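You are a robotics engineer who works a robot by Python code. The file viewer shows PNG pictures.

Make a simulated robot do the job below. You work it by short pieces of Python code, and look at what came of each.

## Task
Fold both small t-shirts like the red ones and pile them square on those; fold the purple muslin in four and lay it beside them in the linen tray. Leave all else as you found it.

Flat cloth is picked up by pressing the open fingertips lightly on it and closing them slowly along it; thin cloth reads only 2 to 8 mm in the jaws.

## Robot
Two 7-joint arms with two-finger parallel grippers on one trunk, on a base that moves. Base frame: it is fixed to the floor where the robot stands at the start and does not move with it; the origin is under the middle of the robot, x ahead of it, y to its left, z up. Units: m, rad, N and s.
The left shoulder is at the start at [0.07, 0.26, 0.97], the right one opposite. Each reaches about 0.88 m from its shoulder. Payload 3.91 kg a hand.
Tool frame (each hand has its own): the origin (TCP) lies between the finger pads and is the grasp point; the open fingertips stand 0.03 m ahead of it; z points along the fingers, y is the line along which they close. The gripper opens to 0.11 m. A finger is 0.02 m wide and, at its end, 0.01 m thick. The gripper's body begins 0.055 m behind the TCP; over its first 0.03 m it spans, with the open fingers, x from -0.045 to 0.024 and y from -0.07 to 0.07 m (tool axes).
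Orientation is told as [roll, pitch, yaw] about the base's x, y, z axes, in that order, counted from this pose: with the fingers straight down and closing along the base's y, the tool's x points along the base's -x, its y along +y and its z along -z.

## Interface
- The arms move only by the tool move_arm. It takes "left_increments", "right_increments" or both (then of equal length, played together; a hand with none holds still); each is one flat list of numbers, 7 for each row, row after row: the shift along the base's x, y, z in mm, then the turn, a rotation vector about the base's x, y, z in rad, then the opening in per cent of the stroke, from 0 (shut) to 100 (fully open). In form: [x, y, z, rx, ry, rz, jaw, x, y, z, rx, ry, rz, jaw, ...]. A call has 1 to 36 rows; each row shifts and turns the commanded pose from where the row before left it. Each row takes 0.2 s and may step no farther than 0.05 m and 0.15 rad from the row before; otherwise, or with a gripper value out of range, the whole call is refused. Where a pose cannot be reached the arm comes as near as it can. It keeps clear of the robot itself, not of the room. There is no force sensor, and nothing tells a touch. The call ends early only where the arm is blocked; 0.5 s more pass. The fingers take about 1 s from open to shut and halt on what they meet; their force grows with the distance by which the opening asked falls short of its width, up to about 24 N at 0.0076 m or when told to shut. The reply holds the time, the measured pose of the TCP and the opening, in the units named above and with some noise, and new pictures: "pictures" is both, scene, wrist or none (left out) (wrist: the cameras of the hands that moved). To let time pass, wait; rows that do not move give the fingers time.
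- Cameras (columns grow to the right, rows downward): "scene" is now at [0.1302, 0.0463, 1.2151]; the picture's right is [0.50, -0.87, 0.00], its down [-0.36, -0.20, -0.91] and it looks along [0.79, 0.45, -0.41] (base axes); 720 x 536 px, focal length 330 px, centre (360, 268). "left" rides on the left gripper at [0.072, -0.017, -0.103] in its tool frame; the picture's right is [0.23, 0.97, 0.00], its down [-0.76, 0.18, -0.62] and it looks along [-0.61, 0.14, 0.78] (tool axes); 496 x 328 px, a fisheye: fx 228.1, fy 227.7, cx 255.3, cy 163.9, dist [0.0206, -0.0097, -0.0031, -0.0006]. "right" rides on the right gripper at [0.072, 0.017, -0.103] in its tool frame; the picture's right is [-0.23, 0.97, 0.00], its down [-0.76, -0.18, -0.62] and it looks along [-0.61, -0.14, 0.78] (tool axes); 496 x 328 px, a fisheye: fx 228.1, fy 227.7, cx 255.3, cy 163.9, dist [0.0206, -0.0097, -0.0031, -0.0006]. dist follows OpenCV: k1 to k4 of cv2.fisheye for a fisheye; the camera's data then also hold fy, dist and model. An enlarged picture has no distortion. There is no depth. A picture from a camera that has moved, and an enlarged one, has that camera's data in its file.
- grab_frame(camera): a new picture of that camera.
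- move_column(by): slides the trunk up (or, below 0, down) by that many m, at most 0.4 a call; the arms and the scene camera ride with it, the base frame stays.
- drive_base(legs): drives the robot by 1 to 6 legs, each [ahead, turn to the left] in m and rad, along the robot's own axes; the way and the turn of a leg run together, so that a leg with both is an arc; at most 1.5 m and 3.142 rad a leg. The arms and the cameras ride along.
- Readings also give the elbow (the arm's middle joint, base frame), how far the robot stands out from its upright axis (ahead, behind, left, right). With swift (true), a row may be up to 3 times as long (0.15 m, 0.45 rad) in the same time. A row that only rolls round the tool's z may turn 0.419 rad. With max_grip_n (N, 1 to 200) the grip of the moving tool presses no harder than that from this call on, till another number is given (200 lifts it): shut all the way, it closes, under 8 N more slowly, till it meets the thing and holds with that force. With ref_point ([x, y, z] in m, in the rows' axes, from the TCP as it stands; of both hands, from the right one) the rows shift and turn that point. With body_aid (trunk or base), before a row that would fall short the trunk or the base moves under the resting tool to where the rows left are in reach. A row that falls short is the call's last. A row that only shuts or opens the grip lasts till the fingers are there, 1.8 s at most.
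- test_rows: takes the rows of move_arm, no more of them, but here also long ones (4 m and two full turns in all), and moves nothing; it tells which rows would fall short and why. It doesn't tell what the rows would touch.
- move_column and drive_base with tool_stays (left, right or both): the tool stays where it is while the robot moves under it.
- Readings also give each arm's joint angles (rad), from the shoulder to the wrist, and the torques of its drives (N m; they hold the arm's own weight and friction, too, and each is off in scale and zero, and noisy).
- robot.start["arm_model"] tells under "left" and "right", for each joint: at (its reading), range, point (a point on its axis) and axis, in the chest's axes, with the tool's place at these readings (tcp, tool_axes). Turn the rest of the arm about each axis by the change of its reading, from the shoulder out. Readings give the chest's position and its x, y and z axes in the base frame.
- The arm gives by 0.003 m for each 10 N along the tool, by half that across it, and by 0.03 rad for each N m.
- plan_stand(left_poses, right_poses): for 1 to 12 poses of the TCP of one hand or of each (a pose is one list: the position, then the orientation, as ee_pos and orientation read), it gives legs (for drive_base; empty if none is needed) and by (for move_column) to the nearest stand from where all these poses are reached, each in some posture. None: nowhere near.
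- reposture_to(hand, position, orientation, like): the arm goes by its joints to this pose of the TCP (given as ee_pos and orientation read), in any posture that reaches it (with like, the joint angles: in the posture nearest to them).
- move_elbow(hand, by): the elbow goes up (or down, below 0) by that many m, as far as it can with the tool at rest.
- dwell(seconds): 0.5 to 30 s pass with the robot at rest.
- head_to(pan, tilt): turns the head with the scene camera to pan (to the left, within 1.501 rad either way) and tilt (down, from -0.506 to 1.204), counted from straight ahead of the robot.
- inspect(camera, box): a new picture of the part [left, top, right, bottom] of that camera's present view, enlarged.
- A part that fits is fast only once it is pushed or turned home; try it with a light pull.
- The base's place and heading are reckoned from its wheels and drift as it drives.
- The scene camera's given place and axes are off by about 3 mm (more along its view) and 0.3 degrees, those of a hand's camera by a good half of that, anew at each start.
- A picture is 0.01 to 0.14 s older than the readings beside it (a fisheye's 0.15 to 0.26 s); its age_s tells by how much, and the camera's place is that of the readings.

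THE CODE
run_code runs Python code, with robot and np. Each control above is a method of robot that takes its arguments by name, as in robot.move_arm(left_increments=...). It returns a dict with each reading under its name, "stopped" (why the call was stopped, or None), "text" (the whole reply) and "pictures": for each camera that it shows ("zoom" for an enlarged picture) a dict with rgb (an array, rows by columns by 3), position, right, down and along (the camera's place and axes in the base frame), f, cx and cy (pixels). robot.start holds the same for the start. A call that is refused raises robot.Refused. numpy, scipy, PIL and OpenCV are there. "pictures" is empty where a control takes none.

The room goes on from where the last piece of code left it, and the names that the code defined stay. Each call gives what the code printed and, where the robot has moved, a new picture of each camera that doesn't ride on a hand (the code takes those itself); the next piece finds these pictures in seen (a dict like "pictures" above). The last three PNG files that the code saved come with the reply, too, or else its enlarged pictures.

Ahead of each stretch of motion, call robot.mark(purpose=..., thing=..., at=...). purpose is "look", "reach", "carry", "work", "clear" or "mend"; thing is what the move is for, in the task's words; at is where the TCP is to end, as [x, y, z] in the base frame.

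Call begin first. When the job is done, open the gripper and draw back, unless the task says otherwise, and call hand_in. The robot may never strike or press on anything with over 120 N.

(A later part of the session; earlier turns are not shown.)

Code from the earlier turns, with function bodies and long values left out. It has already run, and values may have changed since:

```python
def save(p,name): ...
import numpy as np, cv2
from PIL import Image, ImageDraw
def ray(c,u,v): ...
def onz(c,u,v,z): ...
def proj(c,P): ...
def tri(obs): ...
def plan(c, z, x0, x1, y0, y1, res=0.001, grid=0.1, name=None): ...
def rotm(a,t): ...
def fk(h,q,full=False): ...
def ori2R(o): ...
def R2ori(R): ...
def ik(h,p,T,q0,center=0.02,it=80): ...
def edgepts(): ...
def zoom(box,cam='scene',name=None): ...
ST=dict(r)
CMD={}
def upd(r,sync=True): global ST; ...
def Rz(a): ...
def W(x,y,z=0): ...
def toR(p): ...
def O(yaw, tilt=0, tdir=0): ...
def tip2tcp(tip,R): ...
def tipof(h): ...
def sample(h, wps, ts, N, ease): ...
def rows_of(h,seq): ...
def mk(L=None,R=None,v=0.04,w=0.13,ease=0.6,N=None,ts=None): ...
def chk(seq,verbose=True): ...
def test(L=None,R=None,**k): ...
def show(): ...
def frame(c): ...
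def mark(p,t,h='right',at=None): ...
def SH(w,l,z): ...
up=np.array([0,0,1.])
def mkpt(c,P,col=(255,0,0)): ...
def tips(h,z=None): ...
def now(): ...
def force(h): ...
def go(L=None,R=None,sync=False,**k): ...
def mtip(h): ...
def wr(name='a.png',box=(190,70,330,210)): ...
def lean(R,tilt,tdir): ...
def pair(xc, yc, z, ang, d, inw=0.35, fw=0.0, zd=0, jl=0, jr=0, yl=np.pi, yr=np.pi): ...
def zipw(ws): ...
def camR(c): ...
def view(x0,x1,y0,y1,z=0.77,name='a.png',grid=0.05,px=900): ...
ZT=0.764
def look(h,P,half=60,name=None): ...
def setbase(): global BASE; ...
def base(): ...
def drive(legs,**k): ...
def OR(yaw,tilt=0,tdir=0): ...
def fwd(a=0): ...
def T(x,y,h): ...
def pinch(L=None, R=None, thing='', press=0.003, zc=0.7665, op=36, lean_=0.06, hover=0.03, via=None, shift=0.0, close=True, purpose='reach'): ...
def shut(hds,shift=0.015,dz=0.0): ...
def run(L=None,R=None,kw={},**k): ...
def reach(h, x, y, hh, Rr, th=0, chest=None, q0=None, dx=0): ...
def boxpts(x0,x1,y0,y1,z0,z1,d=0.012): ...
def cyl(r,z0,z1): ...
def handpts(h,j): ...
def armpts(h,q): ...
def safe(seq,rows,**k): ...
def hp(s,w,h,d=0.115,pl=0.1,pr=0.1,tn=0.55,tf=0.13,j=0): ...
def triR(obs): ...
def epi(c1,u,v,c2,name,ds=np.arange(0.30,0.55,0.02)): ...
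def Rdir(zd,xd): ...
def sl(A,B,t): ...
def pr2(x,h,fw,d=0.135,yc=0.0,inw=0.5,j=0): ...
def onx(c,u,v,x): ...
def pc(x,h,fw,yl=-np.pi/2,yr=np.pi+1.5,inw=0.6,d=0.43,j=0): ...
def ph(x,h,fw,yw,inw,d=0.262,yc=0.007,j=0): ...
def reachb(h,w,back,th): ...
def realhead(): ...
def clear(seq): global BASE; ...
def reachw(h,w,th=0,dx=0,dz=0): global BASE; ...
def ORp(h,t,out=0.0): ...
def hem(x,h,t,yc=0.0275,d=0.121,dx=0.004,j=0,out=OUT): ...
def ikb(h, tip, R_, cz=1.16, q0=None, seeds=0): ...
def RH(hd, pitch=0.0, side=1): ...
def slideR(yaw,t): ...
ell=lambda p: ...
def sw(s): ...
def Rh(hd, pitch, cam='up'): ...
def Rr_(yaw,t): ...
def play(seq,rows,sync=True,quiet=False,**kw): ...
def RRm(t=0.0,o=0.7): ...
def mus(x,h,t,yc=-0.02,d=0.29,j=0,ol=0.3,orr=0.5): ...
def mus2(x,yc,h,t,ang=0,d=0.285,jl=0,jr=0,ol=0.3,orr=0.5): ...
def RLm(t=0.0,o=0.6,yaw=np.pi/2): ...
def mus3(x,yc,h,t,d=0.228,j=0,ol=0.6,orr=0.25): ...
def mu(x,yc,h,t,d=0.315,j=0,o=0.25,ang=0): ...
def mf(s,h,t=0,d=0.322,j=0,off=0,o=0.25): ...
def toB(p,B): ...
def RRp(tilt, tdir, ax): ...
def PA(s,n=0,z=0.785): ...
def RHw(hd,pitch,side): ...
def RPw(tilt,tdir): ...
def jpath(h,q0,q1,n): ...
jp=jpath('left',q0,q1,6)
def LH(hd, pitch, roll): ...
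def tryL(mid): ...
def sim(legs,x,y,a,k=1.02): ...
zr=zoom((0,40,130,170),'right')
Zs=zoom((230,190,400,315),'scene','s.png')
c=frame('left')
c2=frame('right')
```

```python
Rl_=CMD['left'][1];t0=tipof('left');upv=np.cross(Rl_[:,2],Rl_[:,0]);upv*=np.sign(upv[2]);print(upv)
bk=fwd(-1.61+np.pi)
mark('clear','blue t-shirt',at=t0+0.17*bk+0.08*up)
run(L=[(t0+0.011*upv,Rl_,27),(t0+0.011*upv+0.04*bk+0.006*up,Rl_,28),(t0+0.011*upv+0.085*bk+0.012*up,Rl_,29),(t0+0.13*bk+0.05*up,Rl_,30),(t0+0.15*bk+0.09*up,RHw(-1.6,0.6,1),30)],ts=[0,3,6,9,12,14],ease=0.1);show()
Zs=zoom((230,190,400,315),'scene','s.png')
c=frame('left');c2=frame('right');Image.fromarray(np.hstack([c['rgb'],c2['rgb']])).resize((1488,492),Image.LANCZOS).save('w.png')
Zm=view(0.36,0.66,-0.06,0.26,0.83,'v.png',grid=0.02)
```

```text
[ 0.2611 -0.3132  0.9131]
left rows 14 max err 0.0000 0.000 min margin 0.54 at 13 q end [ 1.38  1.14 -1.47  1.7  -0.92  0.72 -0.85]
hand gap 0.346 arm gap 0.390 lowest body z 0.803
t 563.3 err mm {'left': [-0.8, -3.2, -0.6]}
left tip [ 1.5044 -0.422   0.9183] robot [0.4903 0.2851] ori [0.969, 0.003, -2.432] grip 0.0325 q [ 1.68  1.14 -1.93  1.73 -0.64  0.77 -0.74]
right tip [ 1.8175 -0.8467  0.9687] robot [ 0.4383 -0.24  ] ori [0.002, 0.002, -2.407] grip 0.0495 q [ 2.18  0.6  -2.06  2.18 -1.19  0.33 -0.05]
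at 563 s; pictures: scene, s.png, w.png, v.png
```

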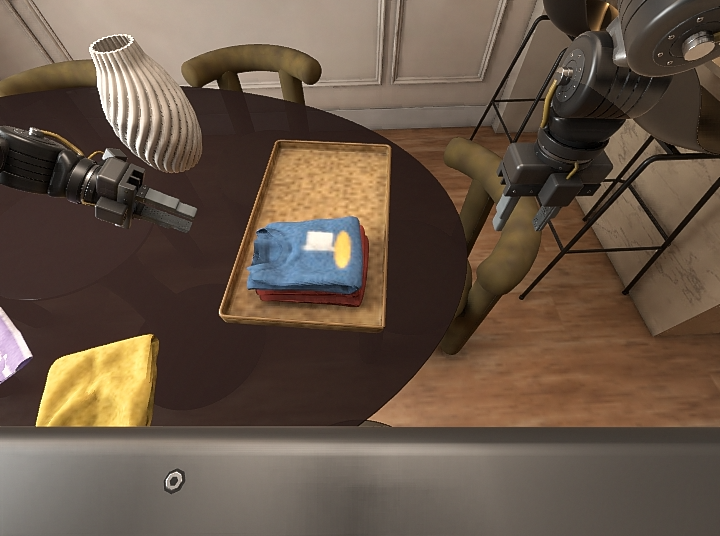

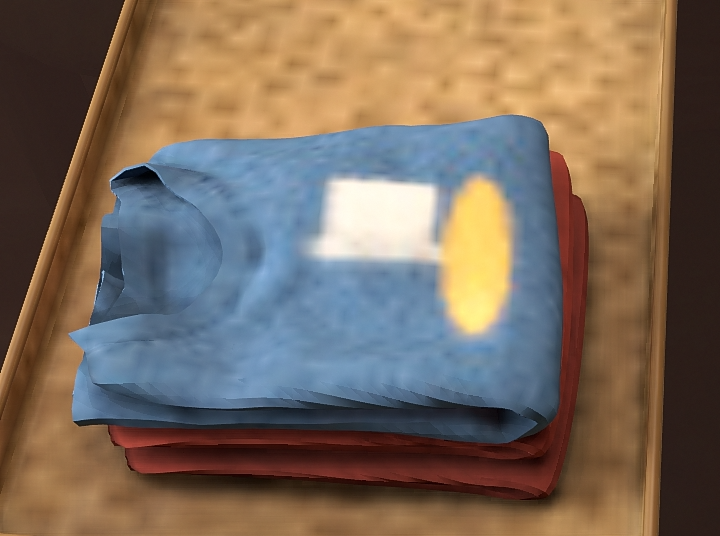

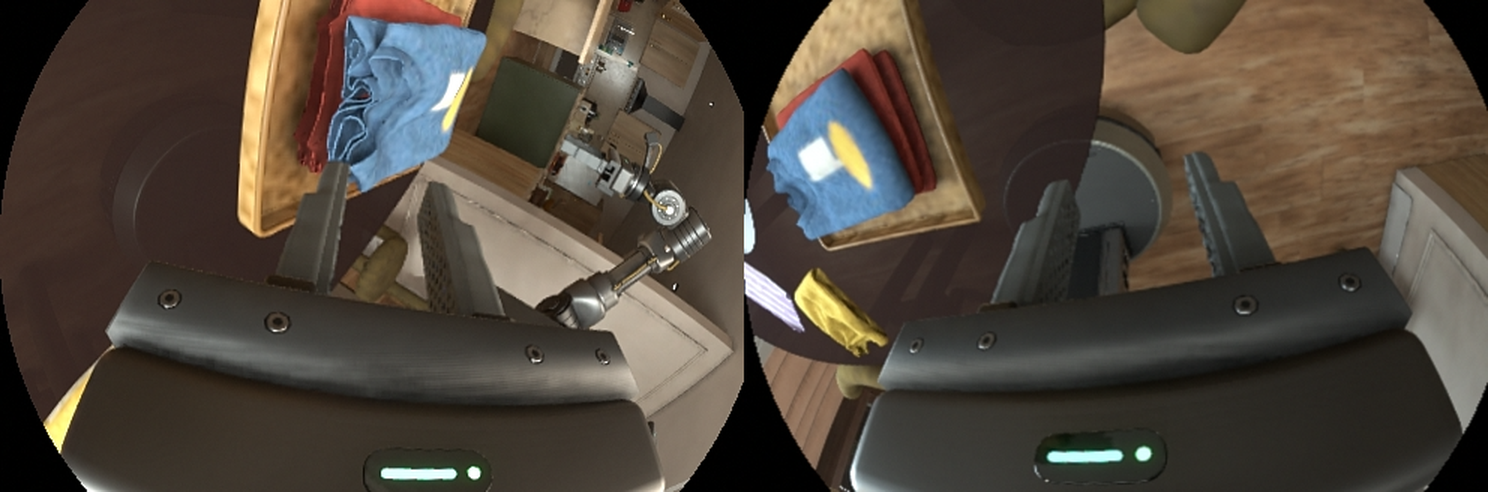

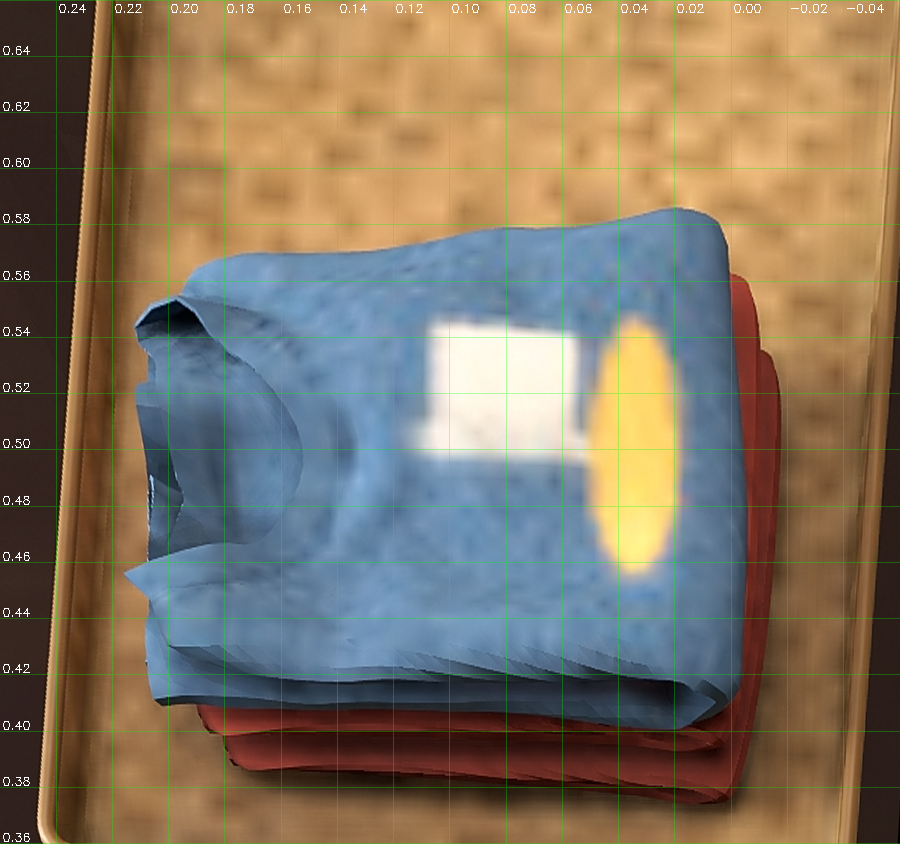

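```python
zl=zoom((185,0,335,140),'left');Image.fromarray(np.rot90(zl['rgb'],1)).resize((900,900),Image.LANCZOS).save('lz.png')
zr=zoom((0,25,140,170),'right');Image.fromarray(zr['rgb']).resize((900,900),Image.LANCZOS).save('rz.png')
s=frame('scene');cs=camR(s)
print([onz(cs,*uv,0.785).round(3) for uv in((156,336),(50,363),(150,420),(37,425))])
```

```text
[array([0.338, 0.37 , 0.785]), array([0.289, 0.538, 0.785]), array([0.198, 0.333, 0.785]), array([0.191, 0.508, 0.785])]
at 563 s; pictures: lz.png, rz.png
```

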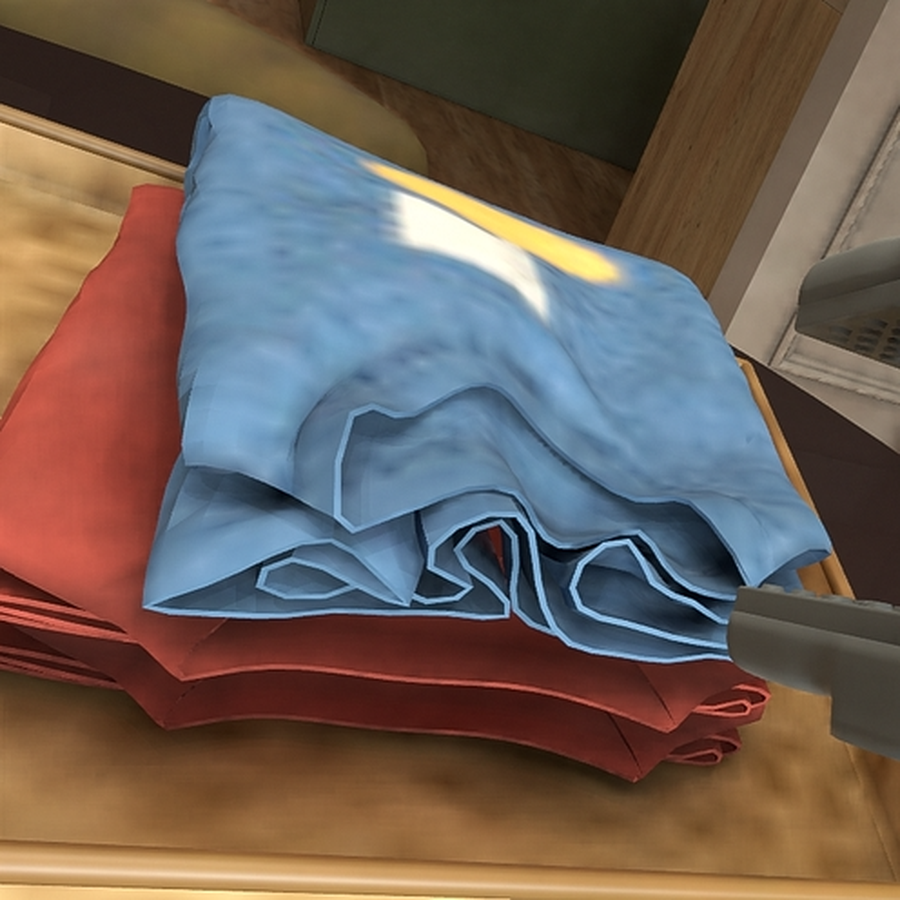

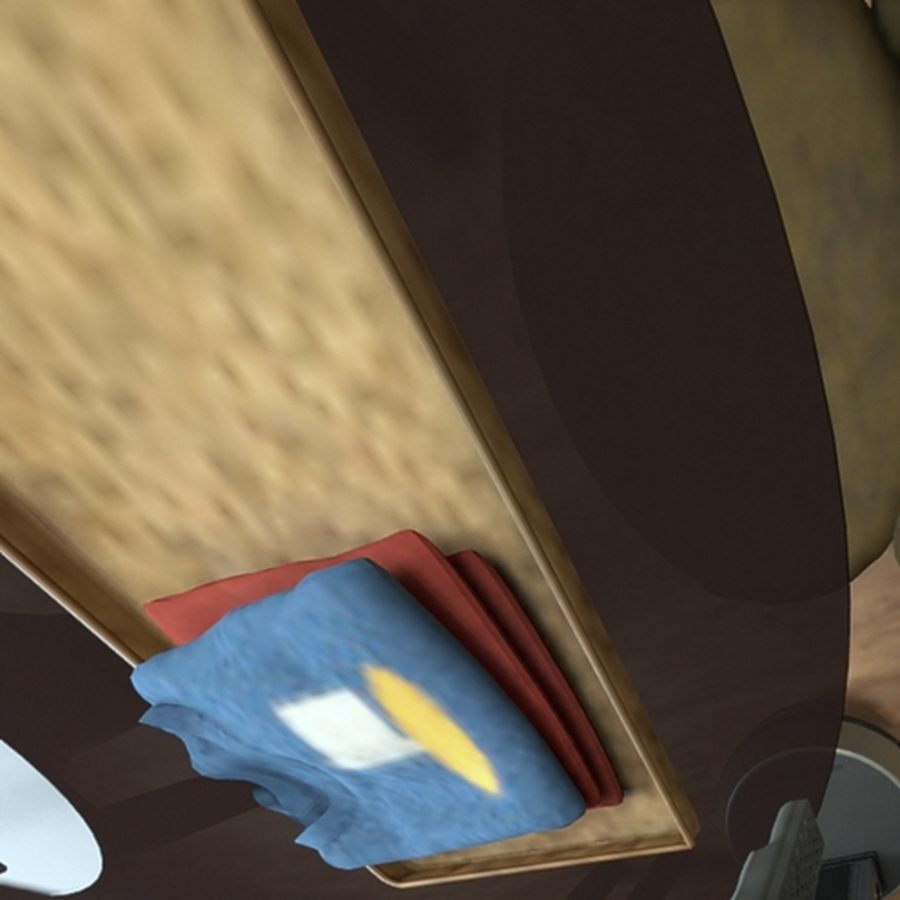

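```python
Zs=zoom((230,190,400,315),'scene')
def un(u,v,n=900): # from the rotated, enlarged left picture back to zl
    x,y=u*496/n,v*496/n;return 495-y,x
def unr(u,v): return u*496/900,v*496/900
print('far neck',triR([(Zs,111,182),(zl,*un(345,528)),(zr,*unr(139,719))]))
print('far shoulder',triR([(Zs,165,147),(zl,*un(185,463)),(zr,*unr(133,680))]))
print('near neck',triR([(Zs,67,334),(zl,*un(828,553)),(zr,*unr(296,843))]))
print('fold far',triR([(Zs,535,118),(zl,*un(218,96)),(zr,*unr(362,560))]))
print('fold near',triR([(Zs,556,415),(zr,*unr(584,812))]))
print('print',triR([(Zs,328,180),(zl,*un(397,240)),(zr,*unr(275,710))]))
for nm,uv in dict(hemfar=(145,606),omega=(500,607),hem2=(560,637)).items(): print(nm,toR(onz(zl,*un(*uv),0.812)).round(3))
print('red far neck',toR(onz(zl,*un(183,680),0.803)).round(3))
```

```text
far neck (array([0.5341, 0.2075, 0.8415]), [0.0009, 0.0036, 0.0039])
far shoulder (array([0.5564, 0.187 , 0.8377]), [0.0019, 0.0015, 0.0014])
near neck (array([0.4391, 0.2068, 0.8526]), [0.0017, 0.0106, 0.0098])
fold far (array([0.5681, 0.0022, 0.8441]), [0.0055, 0.0036, 0.0059])
fold near (array([ 0.4145, -0.0034,  0.8277]), [0.0012, 0.0012])
print (array([0.5223, 0.1001, 0.8572]), [0.0014, 0.0014, 0.0015])
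hemfar [0.556 0.202 0.812]
omega [0.49  0.188 0.812]
hem2 [0.477 0.196 0.812]
red far neck [0.548 0.211 0.803]
at 563 s; pictures: 845_zoom.png
```

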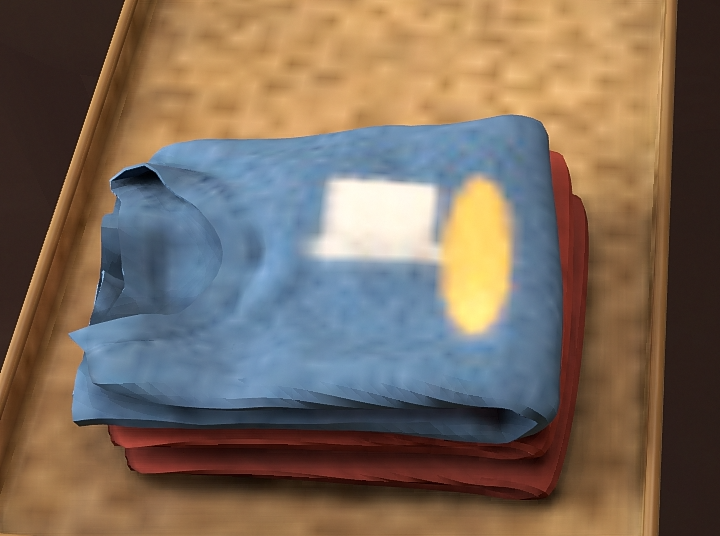

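```python
Rv=ORp('left',0,0.05)
mark('work','blue t-shirt',at=W(0.502,0.172,0.85))
run(L=[(W(0.49,0.21,0.915),sl(CMD['left'][1],Rv,0.75),58),(W(0.49,0.173,0.875),Rv,63),(W(0.49,0.172,0.8195),Rv,63)],ts=[0,9,13,17],ease=0.4);show()
zl=zoom((120,20,400,260),'left','lz.png')
Zs=zoom((230,190,400,315),'scene','s.png')
```

```text
left rows 21 max err 0.0000 0.000 min margin 0.35 at 10 q end [ 1.77  0.42 -2.06  1.89 -1.08  0.05  1.44]
hand gap 0.292 arm gap 0.298 lowest body z 0.903
t 567.9 err mm {'left': [-0.6, -1.5, 3.4]}
left tip [ 1.5793 -0.5077  0.8229] robot [0.4886 0.1713] ori [0.001, -0.048, -0.839] grip 0.0687 q [ 1.7   0.44 -1.94  1.88 -1.19  0.03  1.41]
right tip [ 1.8174 -0.8468  0.9689] robot [ 0.4382 -0.24  ] ori [0.002, 0.004, -2.407] grip 0.0495 q [ 2.18  0.6  -2.06  2.18 -1.18  0.33 -0.04]
at 568 s; pictures: scene, lz.png, s.png
```

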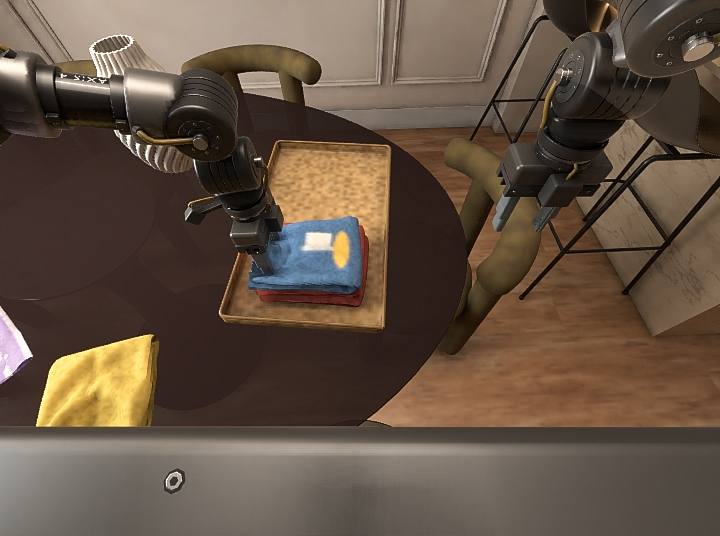

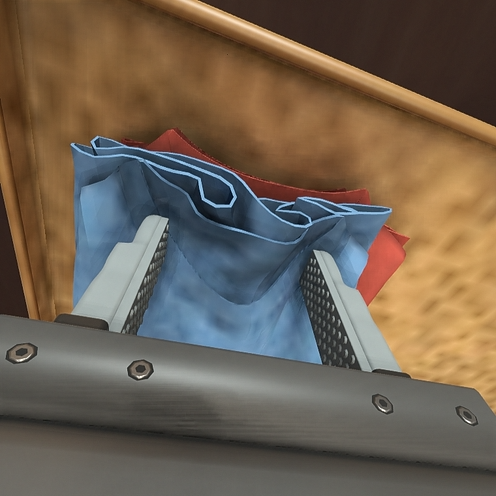

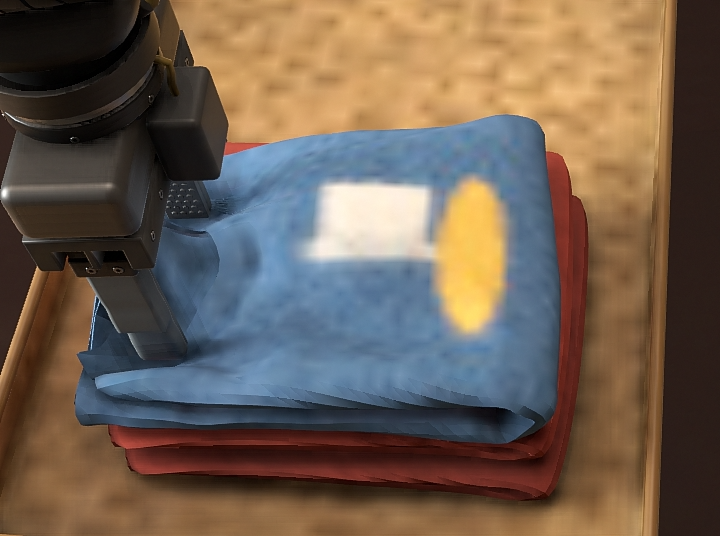

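```python
run(L=[(W(0.495,0.172,0.8215),Rv,72),(W(0.502,0.172,0.8215),Rv,86),(W(0.503,0.172,0.8225),Rv,87)],ts=[0,2,5,6],ease=0)
zl0=zoom((120,20,400,260),'left','lz0.png')
mark('clear','blue t-shirt',at=W(0.49,0.22,0.97))
run(L=[(W(0.503,0.174,0.865),Rv,87),(W(0.49,0.22,0.94),ORp('left',0,0.25),70)],v=0.025,ease=0.4);show()
zl=look('left',W(0.5,0.17,0.83),85,'lz.png')
Zm=view(0.36,0.66,-0.06,0.26,0.835,'v.png',grid=0.02)
```

```text
left rows 6 max err 0.0000 0.000 min margin 0.34 at 0 q end [ 1.77  0.41 -2.06  1.84 -1.09  0.08  1.4 ]
hand gap 0.294 arm gap 0.299 lowest body z 0.905
t 569.9 err mm {'left': [-1.4, -1.2, 1.5]}
left rows 6 max err 0.0000 0.000 min margin 0.33 at 0 q end [ 1.99  0.71 -1.98  1.99 -1.08  0.31  1.31]
hand gap 0.294 arm gap 0.299 lowest body z 0.924
t 571.9 err mm {'left': [-0.3, -2.3, 0.9]}
left tip [ 1.5473 -0.4728  0.9409] robot [0.4882 0.2186] ori [-0.004, -0.246, -0.836] grip 0.0769 q [ 1.91  0.73 -1.84  1.97 -1.2   0.3   1.28]
right tip [ 1.8176 -0.8467  0.9686] robot [ 0.4384 -0.24  ] ori [0.0, 0.002, -2.407] grip 0.0495 q [ 2.18  0.6  -2.06  2.18 -1.18  0.33 -0.05]
at 572 s; pictures: scene, lz0.png, lz.png, v.png
```

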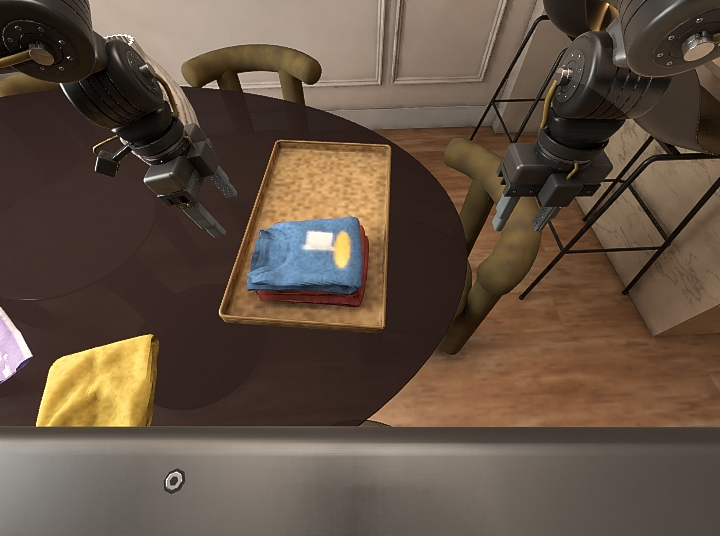

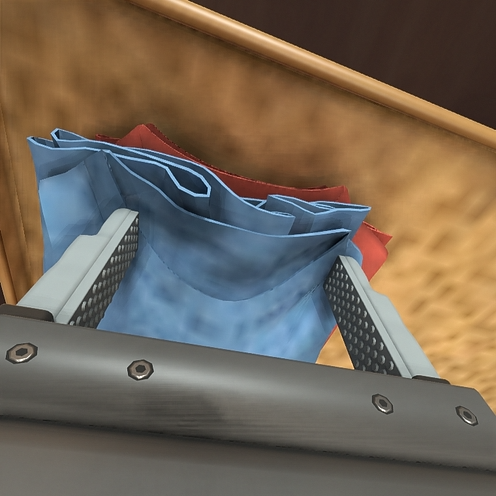

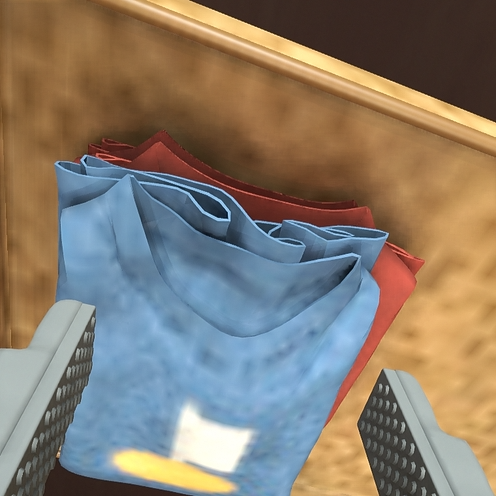

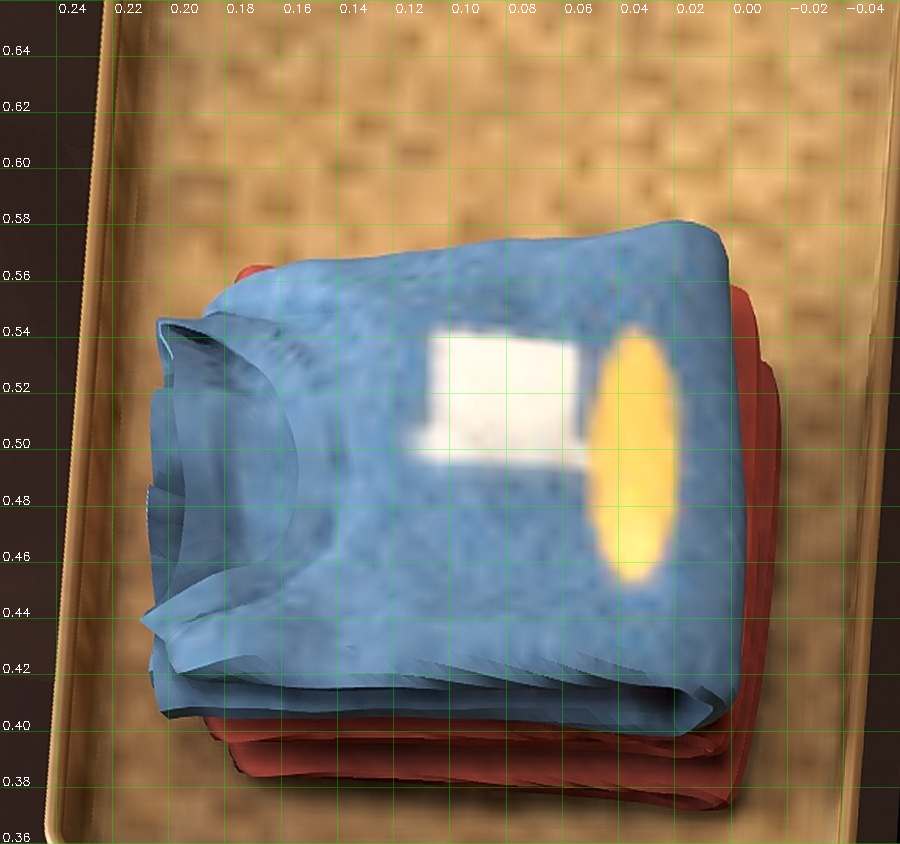

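```python
mark('reach','yellow t-shirt',at=W(0.045,0.295,0.785))
drive([[-0.16,0],[-0.21,0.62]]);show()
Zm=view(0.4,0.95,-0.22,0.45,ZT,'v.png')
```

```text
t 575.4 base [1.112, -1.2484, 1.372] (array([ 1.1098, -1.2462,  1.1581]), np.float64(1.3731065858556184))
left tip [ 0.9908 -0.7221  0.9407] robot [0.4905 0.2196] ori [0.001, -0.248, -0.202] grip 0.0769 q [ 1.91  0.73 -1.83  1.98 -1.2   0.29  1.29]
right tip [ 1.4325 -0.8604  0.9695] robot [ 0.4416 -0.2406] ori [0.002, 0.003, -1.768] grip 0.0495 q [ 2.18  0.6  -2.06  2.18 -1.19  0.33 -0.05]
at 575 s; pictures: scene, v.png
```

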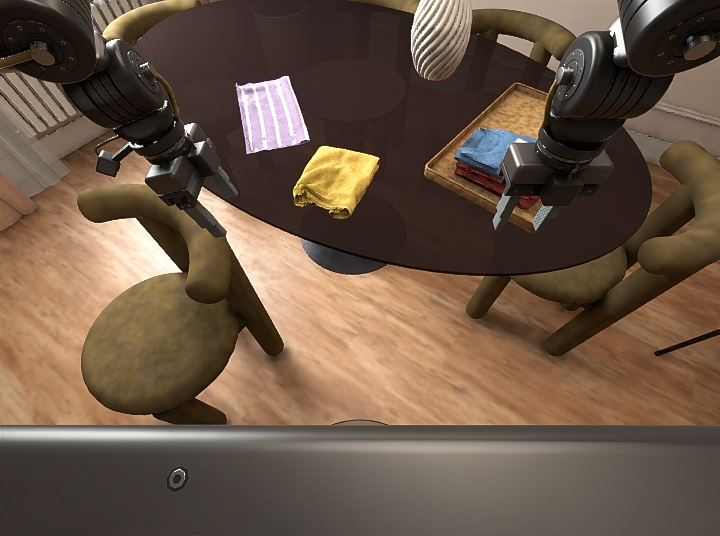

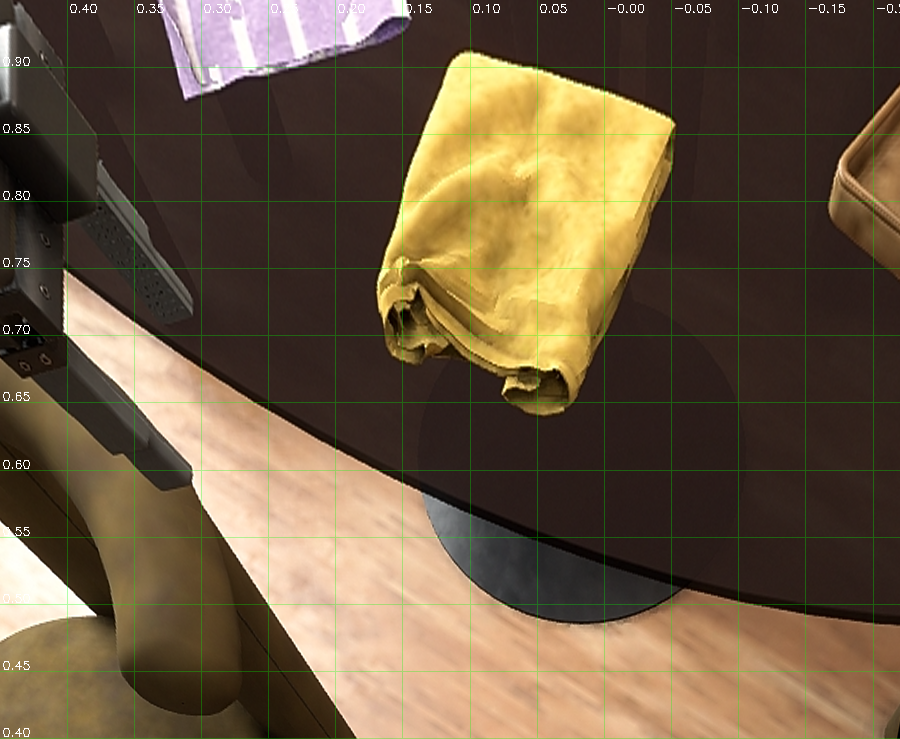

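```python
Zs=zoom((280,135,395,230),'scene','s.png')
AX=-0.33;ea=np.array([np.cos(AX),np.sin(AX)]);en=np.array([-ea[1],ea[0]])
Y0=np.array([0.655,0.093]);N0=np.array([0.566,0.073])     # open end now; edge point
Rp_=RPw(0.65,0.8);RLg_=RHw(AX,0.03,-1);hz=ZT+0.013+0.01*np.sin(0.65)
cp=Y0+0.137*ea-0.028*en;tgt=W(*cp,hz);print(cp,reachw('right',(tgt,Rp_,0)))
c_,a_=base();q0=np.array(ST['left_joint angles'])
oris=[Rz(a_-0.37996)@R_ for p,R_ in jp]
pos=[(0.475,0.16,0.945),(0.46,0.10,0.945),(0.45,0.07,0.935),(0.45,0.065,0.905),(0.455,0.085,0.85)]
Lw=[(W(*p),oris[i],70) for i,p in enumerate(pos)]+[(PA(-0.11,0,0.792),RLg_,72)]
R0r=CMD['right'][1];t0=tipof('right')
Rw=[(t0+(tgt+0.075*up-t0)*s_,sl(R0r,Rp_,s_),45) for s_ in(0.25,0.5,0.75)]+[(tgt+0.07*up,Rp_,45),(tgt+0.035*up,Rp_,45),(tgt,Rp_,45)]
seq,rows=mk(Lw,Rw,ease=0.4,w=0.14);clear(seq);test(Lw,Rw,ease=0.4,w=0.14)
def obst(seq,h,pts):
    q=np.array(ST[h+'_joint angles']);A=Rz(-a_);m=[]
    for p,R_,j in seq[h]:
        q=ik(h,A@(p-c_),A@R_,q,it=15)[0];P=handpts(h,j)@R_.T+p
        m.append(min(min(np.linalg.norm(P-o,axis=1).min()-r_,min(np.linalg.norm(A.T@x+c_-o)-r0-r_ for x,r0 in armpts(h,q))) for o,r_ in pts))
    return np.round(m,2)
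CH=[(W(0.455,0.315,0.745),0.05),(W(0.53,0.335,0.745),0.05),(W(0.6,0.38,0.745),0.05)]
print(obst(seq,'left',CH))
```

```text
[0.7755 0.0221] 0.30 e0.49
hand gap 0.152 arm gap 0.221 lowest body z 0.723
left rows 24 max err 0.0000 0.000 min margin 0.36 at 0 q end [-0.07  0.47 -0.99  2.05  0.71 -0.18  1.69]
right rows 24 max err 0.0000 0.000 min margin 0.29 at 23 q end [ 1.38 -0.11 -1.84  0.46 -0.63  0.22 -1.64]
every row is in reach
[0.17 0.18 0.18 0.18 0.18 0.17 0.15 0.14 0.13 0.12 0.12 0.1  0.07 0.05 0.04 0.05 0.06 0.07 0.07 0.08 0.08 0.08 0.08 0.09]
at 575 s; pictures: scene, s.png
```

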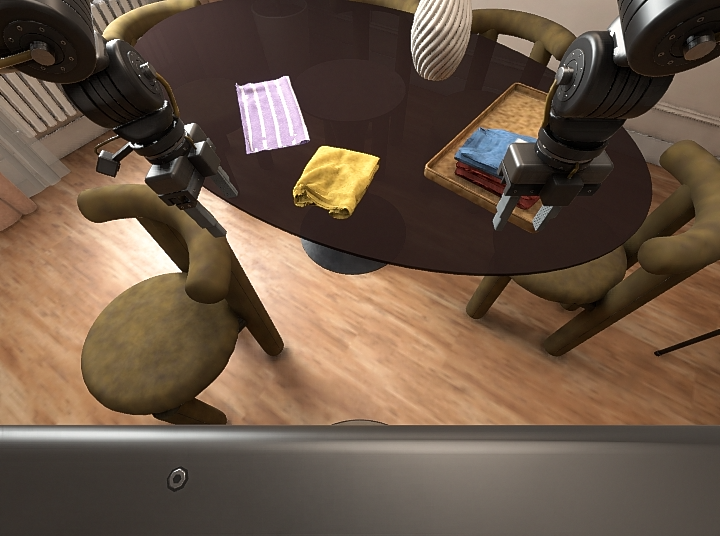

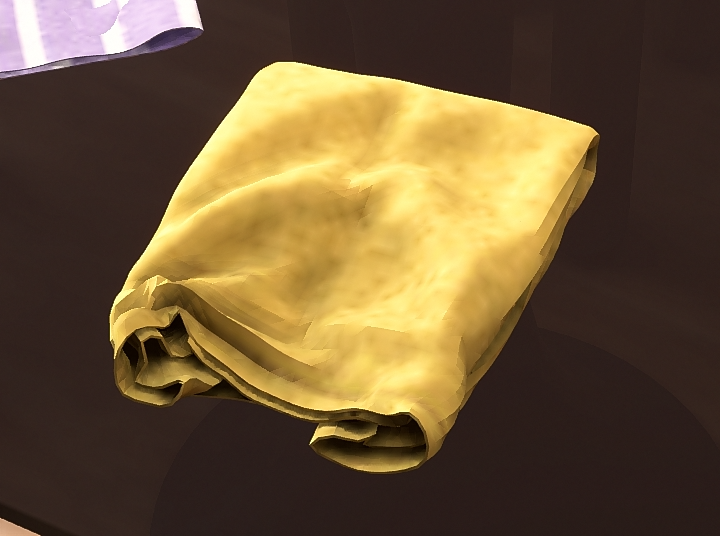

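```python
Rp_=RPw(0.72,0.8);hz=ZT+0.013+0.01*np.sin(0.72);tgt=W(*cp,hz)
pos=[(0.475,0.155,0.955),(0.455,0.085,0.965),(0.44,0.045,0.96),(0.445,0.045,0.925),(0.455,0.075,0.86)]
Lw=[(W(*p),oris[i],70) for i,p in enumerate(pos)]+[(PA(-0.11,0,0.792),RLg_,72)]
Rw=[(t0+(tgt+0.075*up-t0)*s_,sl(R0r,Rp_,s_),45) for s_ in(0.25,0.5,0.75)]+[(tgt+0.07*up,Rp_,45),(tgt+0.035*up,Rp_,45),(tgt,Rp_,45)]
seq,rows=mk(Lw,Rw,ease=0.4,w=0.14);print(obst(seq,'left',CH).min());res=chk(seq)
t=robot.test_rows(**{h+'_increments':a.ravel().tolist() for h,a in rows.items()});print(t['text'])
assert 'every row' in t['text']
mark('reach','yellow t-shirt',at=tgt+0.025*up)
play(seq,rows,sync=False);show()
a=look('left',W(0.66,0.093,0.78),75);Image.fromarray(np.rot90(a['rgb'],-1)).resize((900,900),Image.LANCZOS).save('lz.png')
```

```text
0.07
left rows 24 max err 0.0000 0.000 min margin 0.36 at 0 q end [-0.06  0.47 -1.    2.04  0.72 -0.19  1.69]
right rows 24 max err 0.0000 0.000 min margin 0.32 at 0 q end [ 1.33 -0.02 -1.64  0.59 -0.63  0.06 -1.77]
every row is in reach
t 581.2 err mm {'left': [1.2, -0.1, 1.0], 'right': [-1.8, 0.5, -0.1]}
left tip [ 1.0952 -0.772   0.7931] robot [0.4621 0.1074] ori [-1.545, 0.003, 2.614] grip 0.0937 q [ 0.13  0.54 -1.31  2.03  0.99 -0.22  1.74]
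right tip [ 1.2385 -0.481   0.7834] robot [0.7756 0.0241] ori [-0.004, 0.72, -0.968] grip 0.0494 q [ 1.45 -0.04 -2.17  0.71 -0.33  0.22 -1.28]
at 581 s; pictures: scene, lz.png
```

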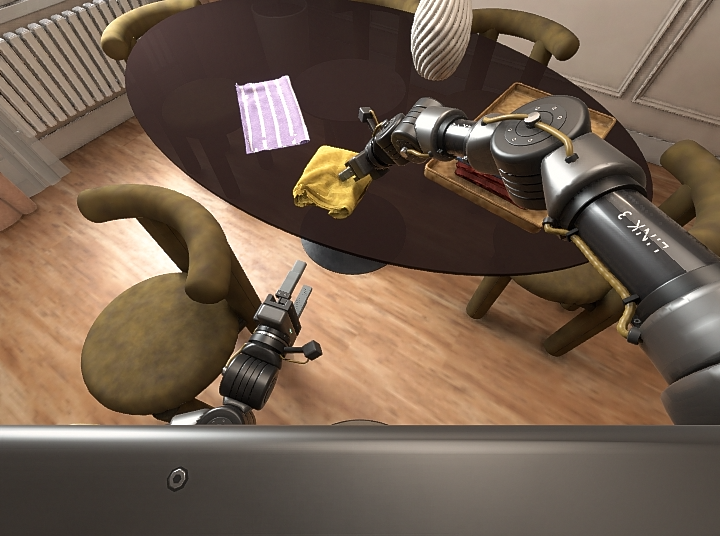

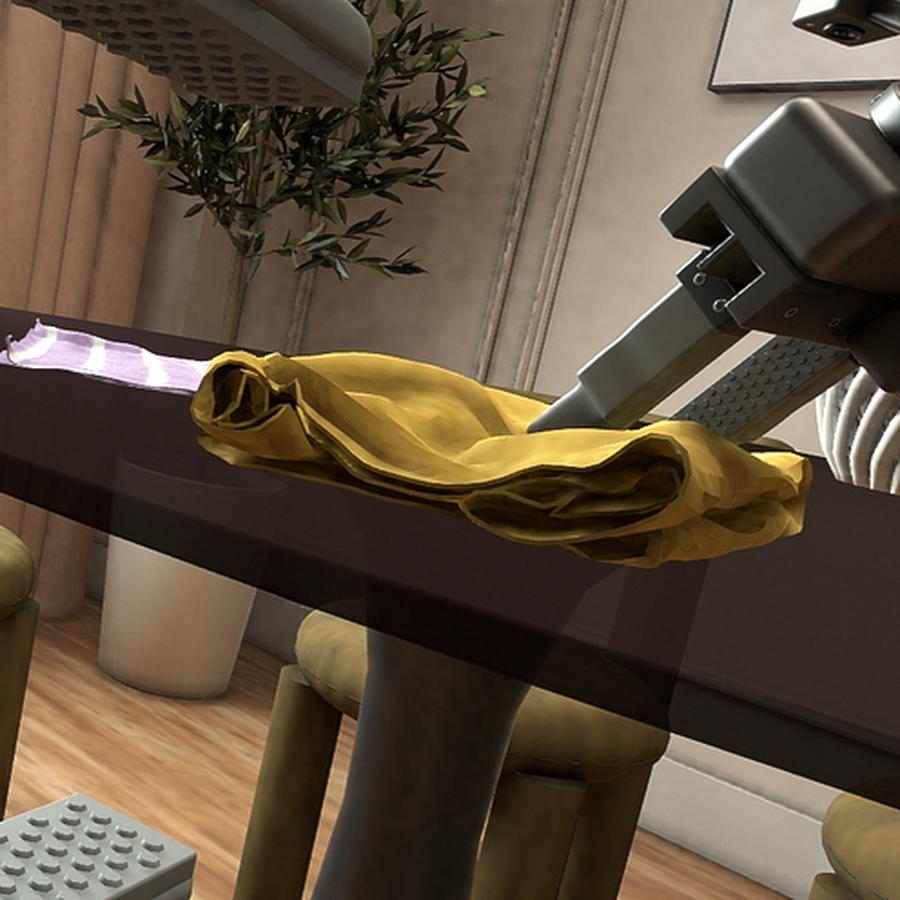

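```python
def un2(u,v,n=900): x,y=u*496/n,v*496/n;return y,495-x
def sn(p): d=toR(p)[:2]-Y0;return np.round([d@ea,d@en,p[2]],3)
for nm,uv in dict(rs=(645,566),rn=(570,548),mid=(400,500),ln=(228,463),ls=(200,447),foldr=(803,533)).items(): print(nm,[sn(onz(a,*un2(*uv),z)) for z in(0.7645,0.767)])
print('hem right',sn(tri([(Zs,426,445),(a,*un2(682,480))])[0]),'flap tip',sn(tri([(Zs,311,443),(a,*un2(458,503))])[0]),'hem left',sn(tri([(Zs,115,365),(a,*un2(206,405))])[0]))
print('fold right',sn(tri([(Zs,598,135),(a,*un2(806,455))])[0]))
print(ST['left_grip_width'])
b=zoom((130,0,400,220),'right','rz.png')
```

```text
rs [array([ 0.034, -0.066,  0.764]), array([ 0.016, -0.069,  0.767])]
rn [array([ 0.031, -0.047,  0.764]), array([ 0.014, -0.051,  0.767])]
mid [array([0.039, 0.007, 0.764]), array([0.021, 0.   , 0.767])]
ln [array([0.022, 0.06 , 0.764]), array([0.005, 0.051, 0.767])]
ls [array([0.043, 0.084, 0.764]), array([0.025, 0.074, 0.767])]
foldr [array([ 0.243, -0.086,  0.764]), array([ 0.215, -0.088,  0.767])]
hem right [-0.002 -0.074  0.793] flap tip [ 0.    -0.022  0.773] hem left [0.007 0.068 0.783]
fold right [ 0.196 -0.084  0.797]
0.0937
at 581 s; pictures: rz.png
```

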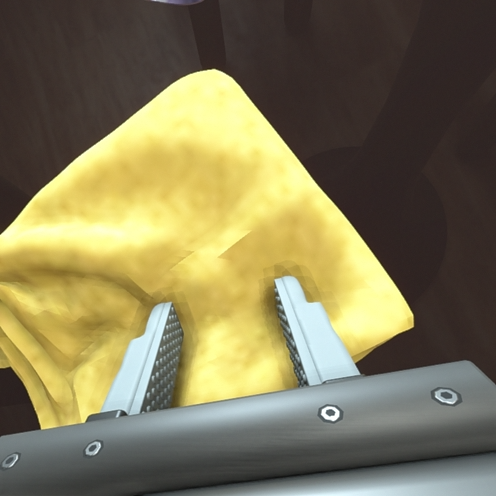

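```python
D=N0-0.086*ea+0.004*en-Y0;print(D)
D1=D+0.085*ea     # first bring it in line, to the edge
mark('reach','yellow t-shirt',at=PA(-0.041,0,0.79))
go(L=[(PA(-0.05,0,0.792),RLg_,72),(PA(-0.012,0,0.792),RLg_,72),(PA(-0.0119,0,0.792),RLg_,72),(PA(-0.0118,0,0.792),RLg_,72)],
   R=[(W(*(cp+0.5*D1+0.01*en*np.sign(D1@en)),hz-0.0005),Rp_,45),(W(*(cp+D1),hz-0.0005),Rp_,45),(W(*(cp+(D+D1)/2),hz-0.0005),Rp_,45),(W(*(cp+D),hz-0.0005),Rp_,45)],ts=[0,4,8,11,14.5],ease=0.3);show()
c=frame('left');Image.fromarray(np.rot90(c['rgb'],-1)).resize((656,992),Image.LANCZOS).save('l.png')
Zm=view(0.43,0.78,-0.12,0.23,ZT+0.01,'v.png',grid=0.02)
```

```text
[-0.1691  0.0117]
t 584.8 err mm {'left': [-1.2, 3.1, -0.3], 'right': [-0.9, 0.3, -0.3]}
left tip [ 1.1422 -0.684   0.7918] robot [0.5576 0.0786] ori [-1.545, 0.003, 2.614] grip 0.0798 q [ 0.31  0.43 -1.25  1.8   0.84 -0.31  1.91]
right tip [ 1.1948 -0.6446  0.7827] robot [0.6065 0.0347] ori [-0.004, 0.72, -0.971] grip 0.0495 q [ 1.56  0.19 -2.14  1.62 -0.38 -0.43 -1.1 ]
at 585 s; pictures: scene, l.png, v.png
```

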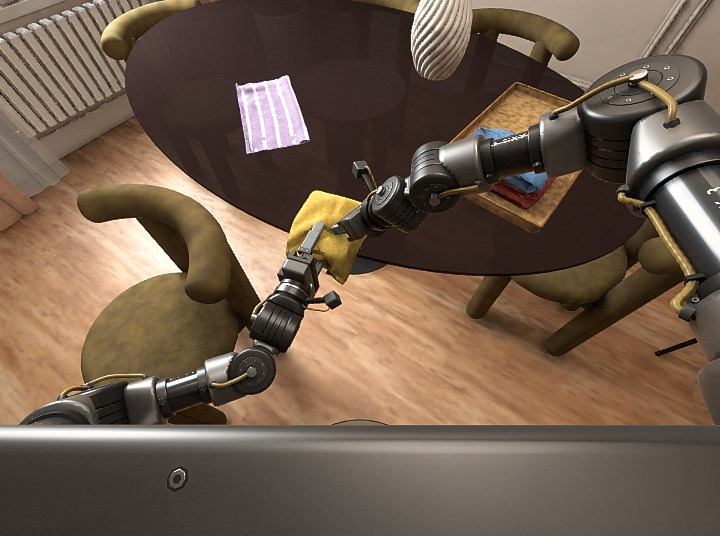

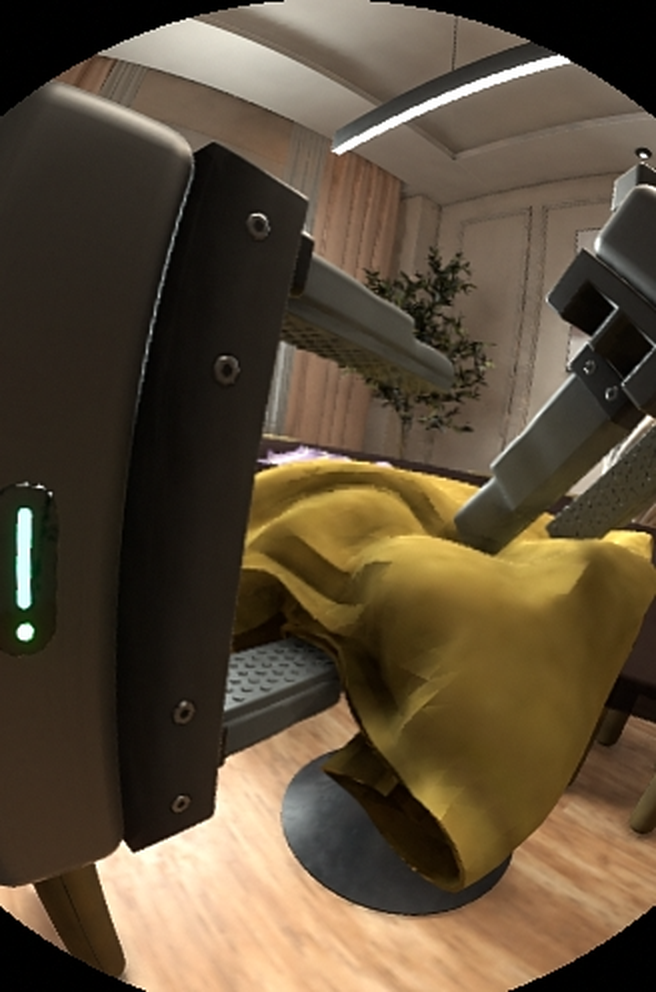

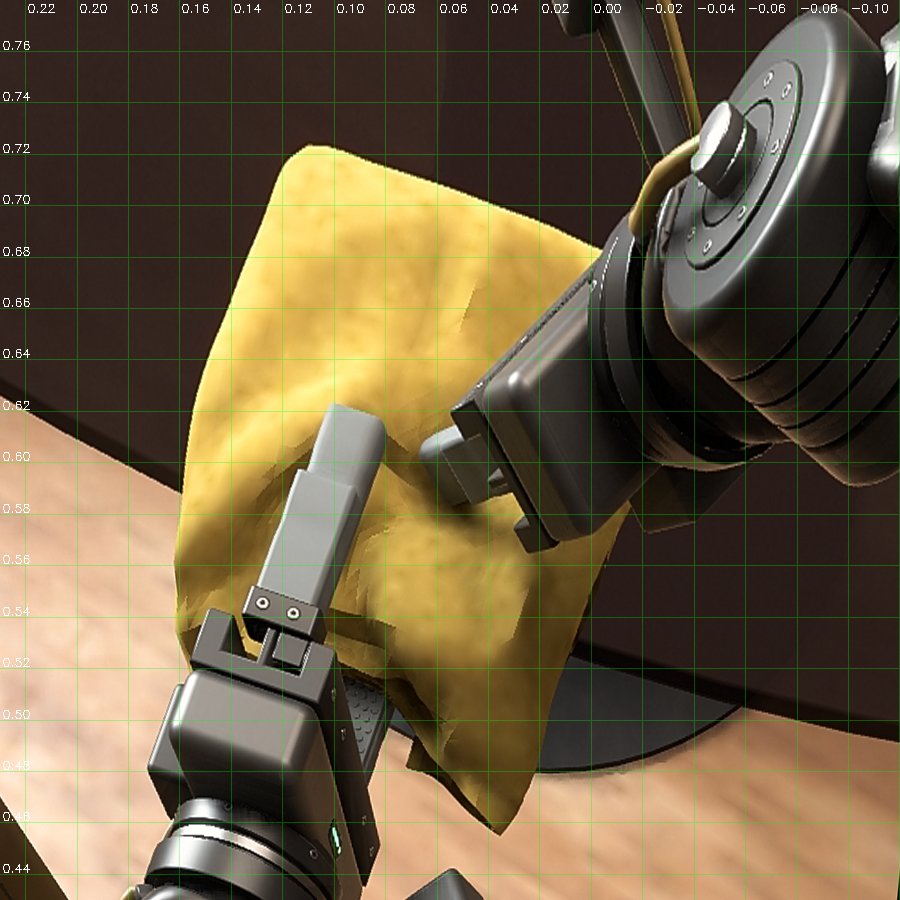

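```python
a=zoom((290,110,410,220),'left');Image.fromarray(np.rot90(a['rgb'],-1)).resize((900,900),Image.LANCZOS).save('lz.png')
Zs=zoom((275,205,365,290),'scene','s.png')
b=frame('right');Image.fromarray(b['rgb']).resize((992,656),Image.LANCZOS).save('r.png')
```

```text
at 585 s; pictures: lz.png, s.png, r.png
```

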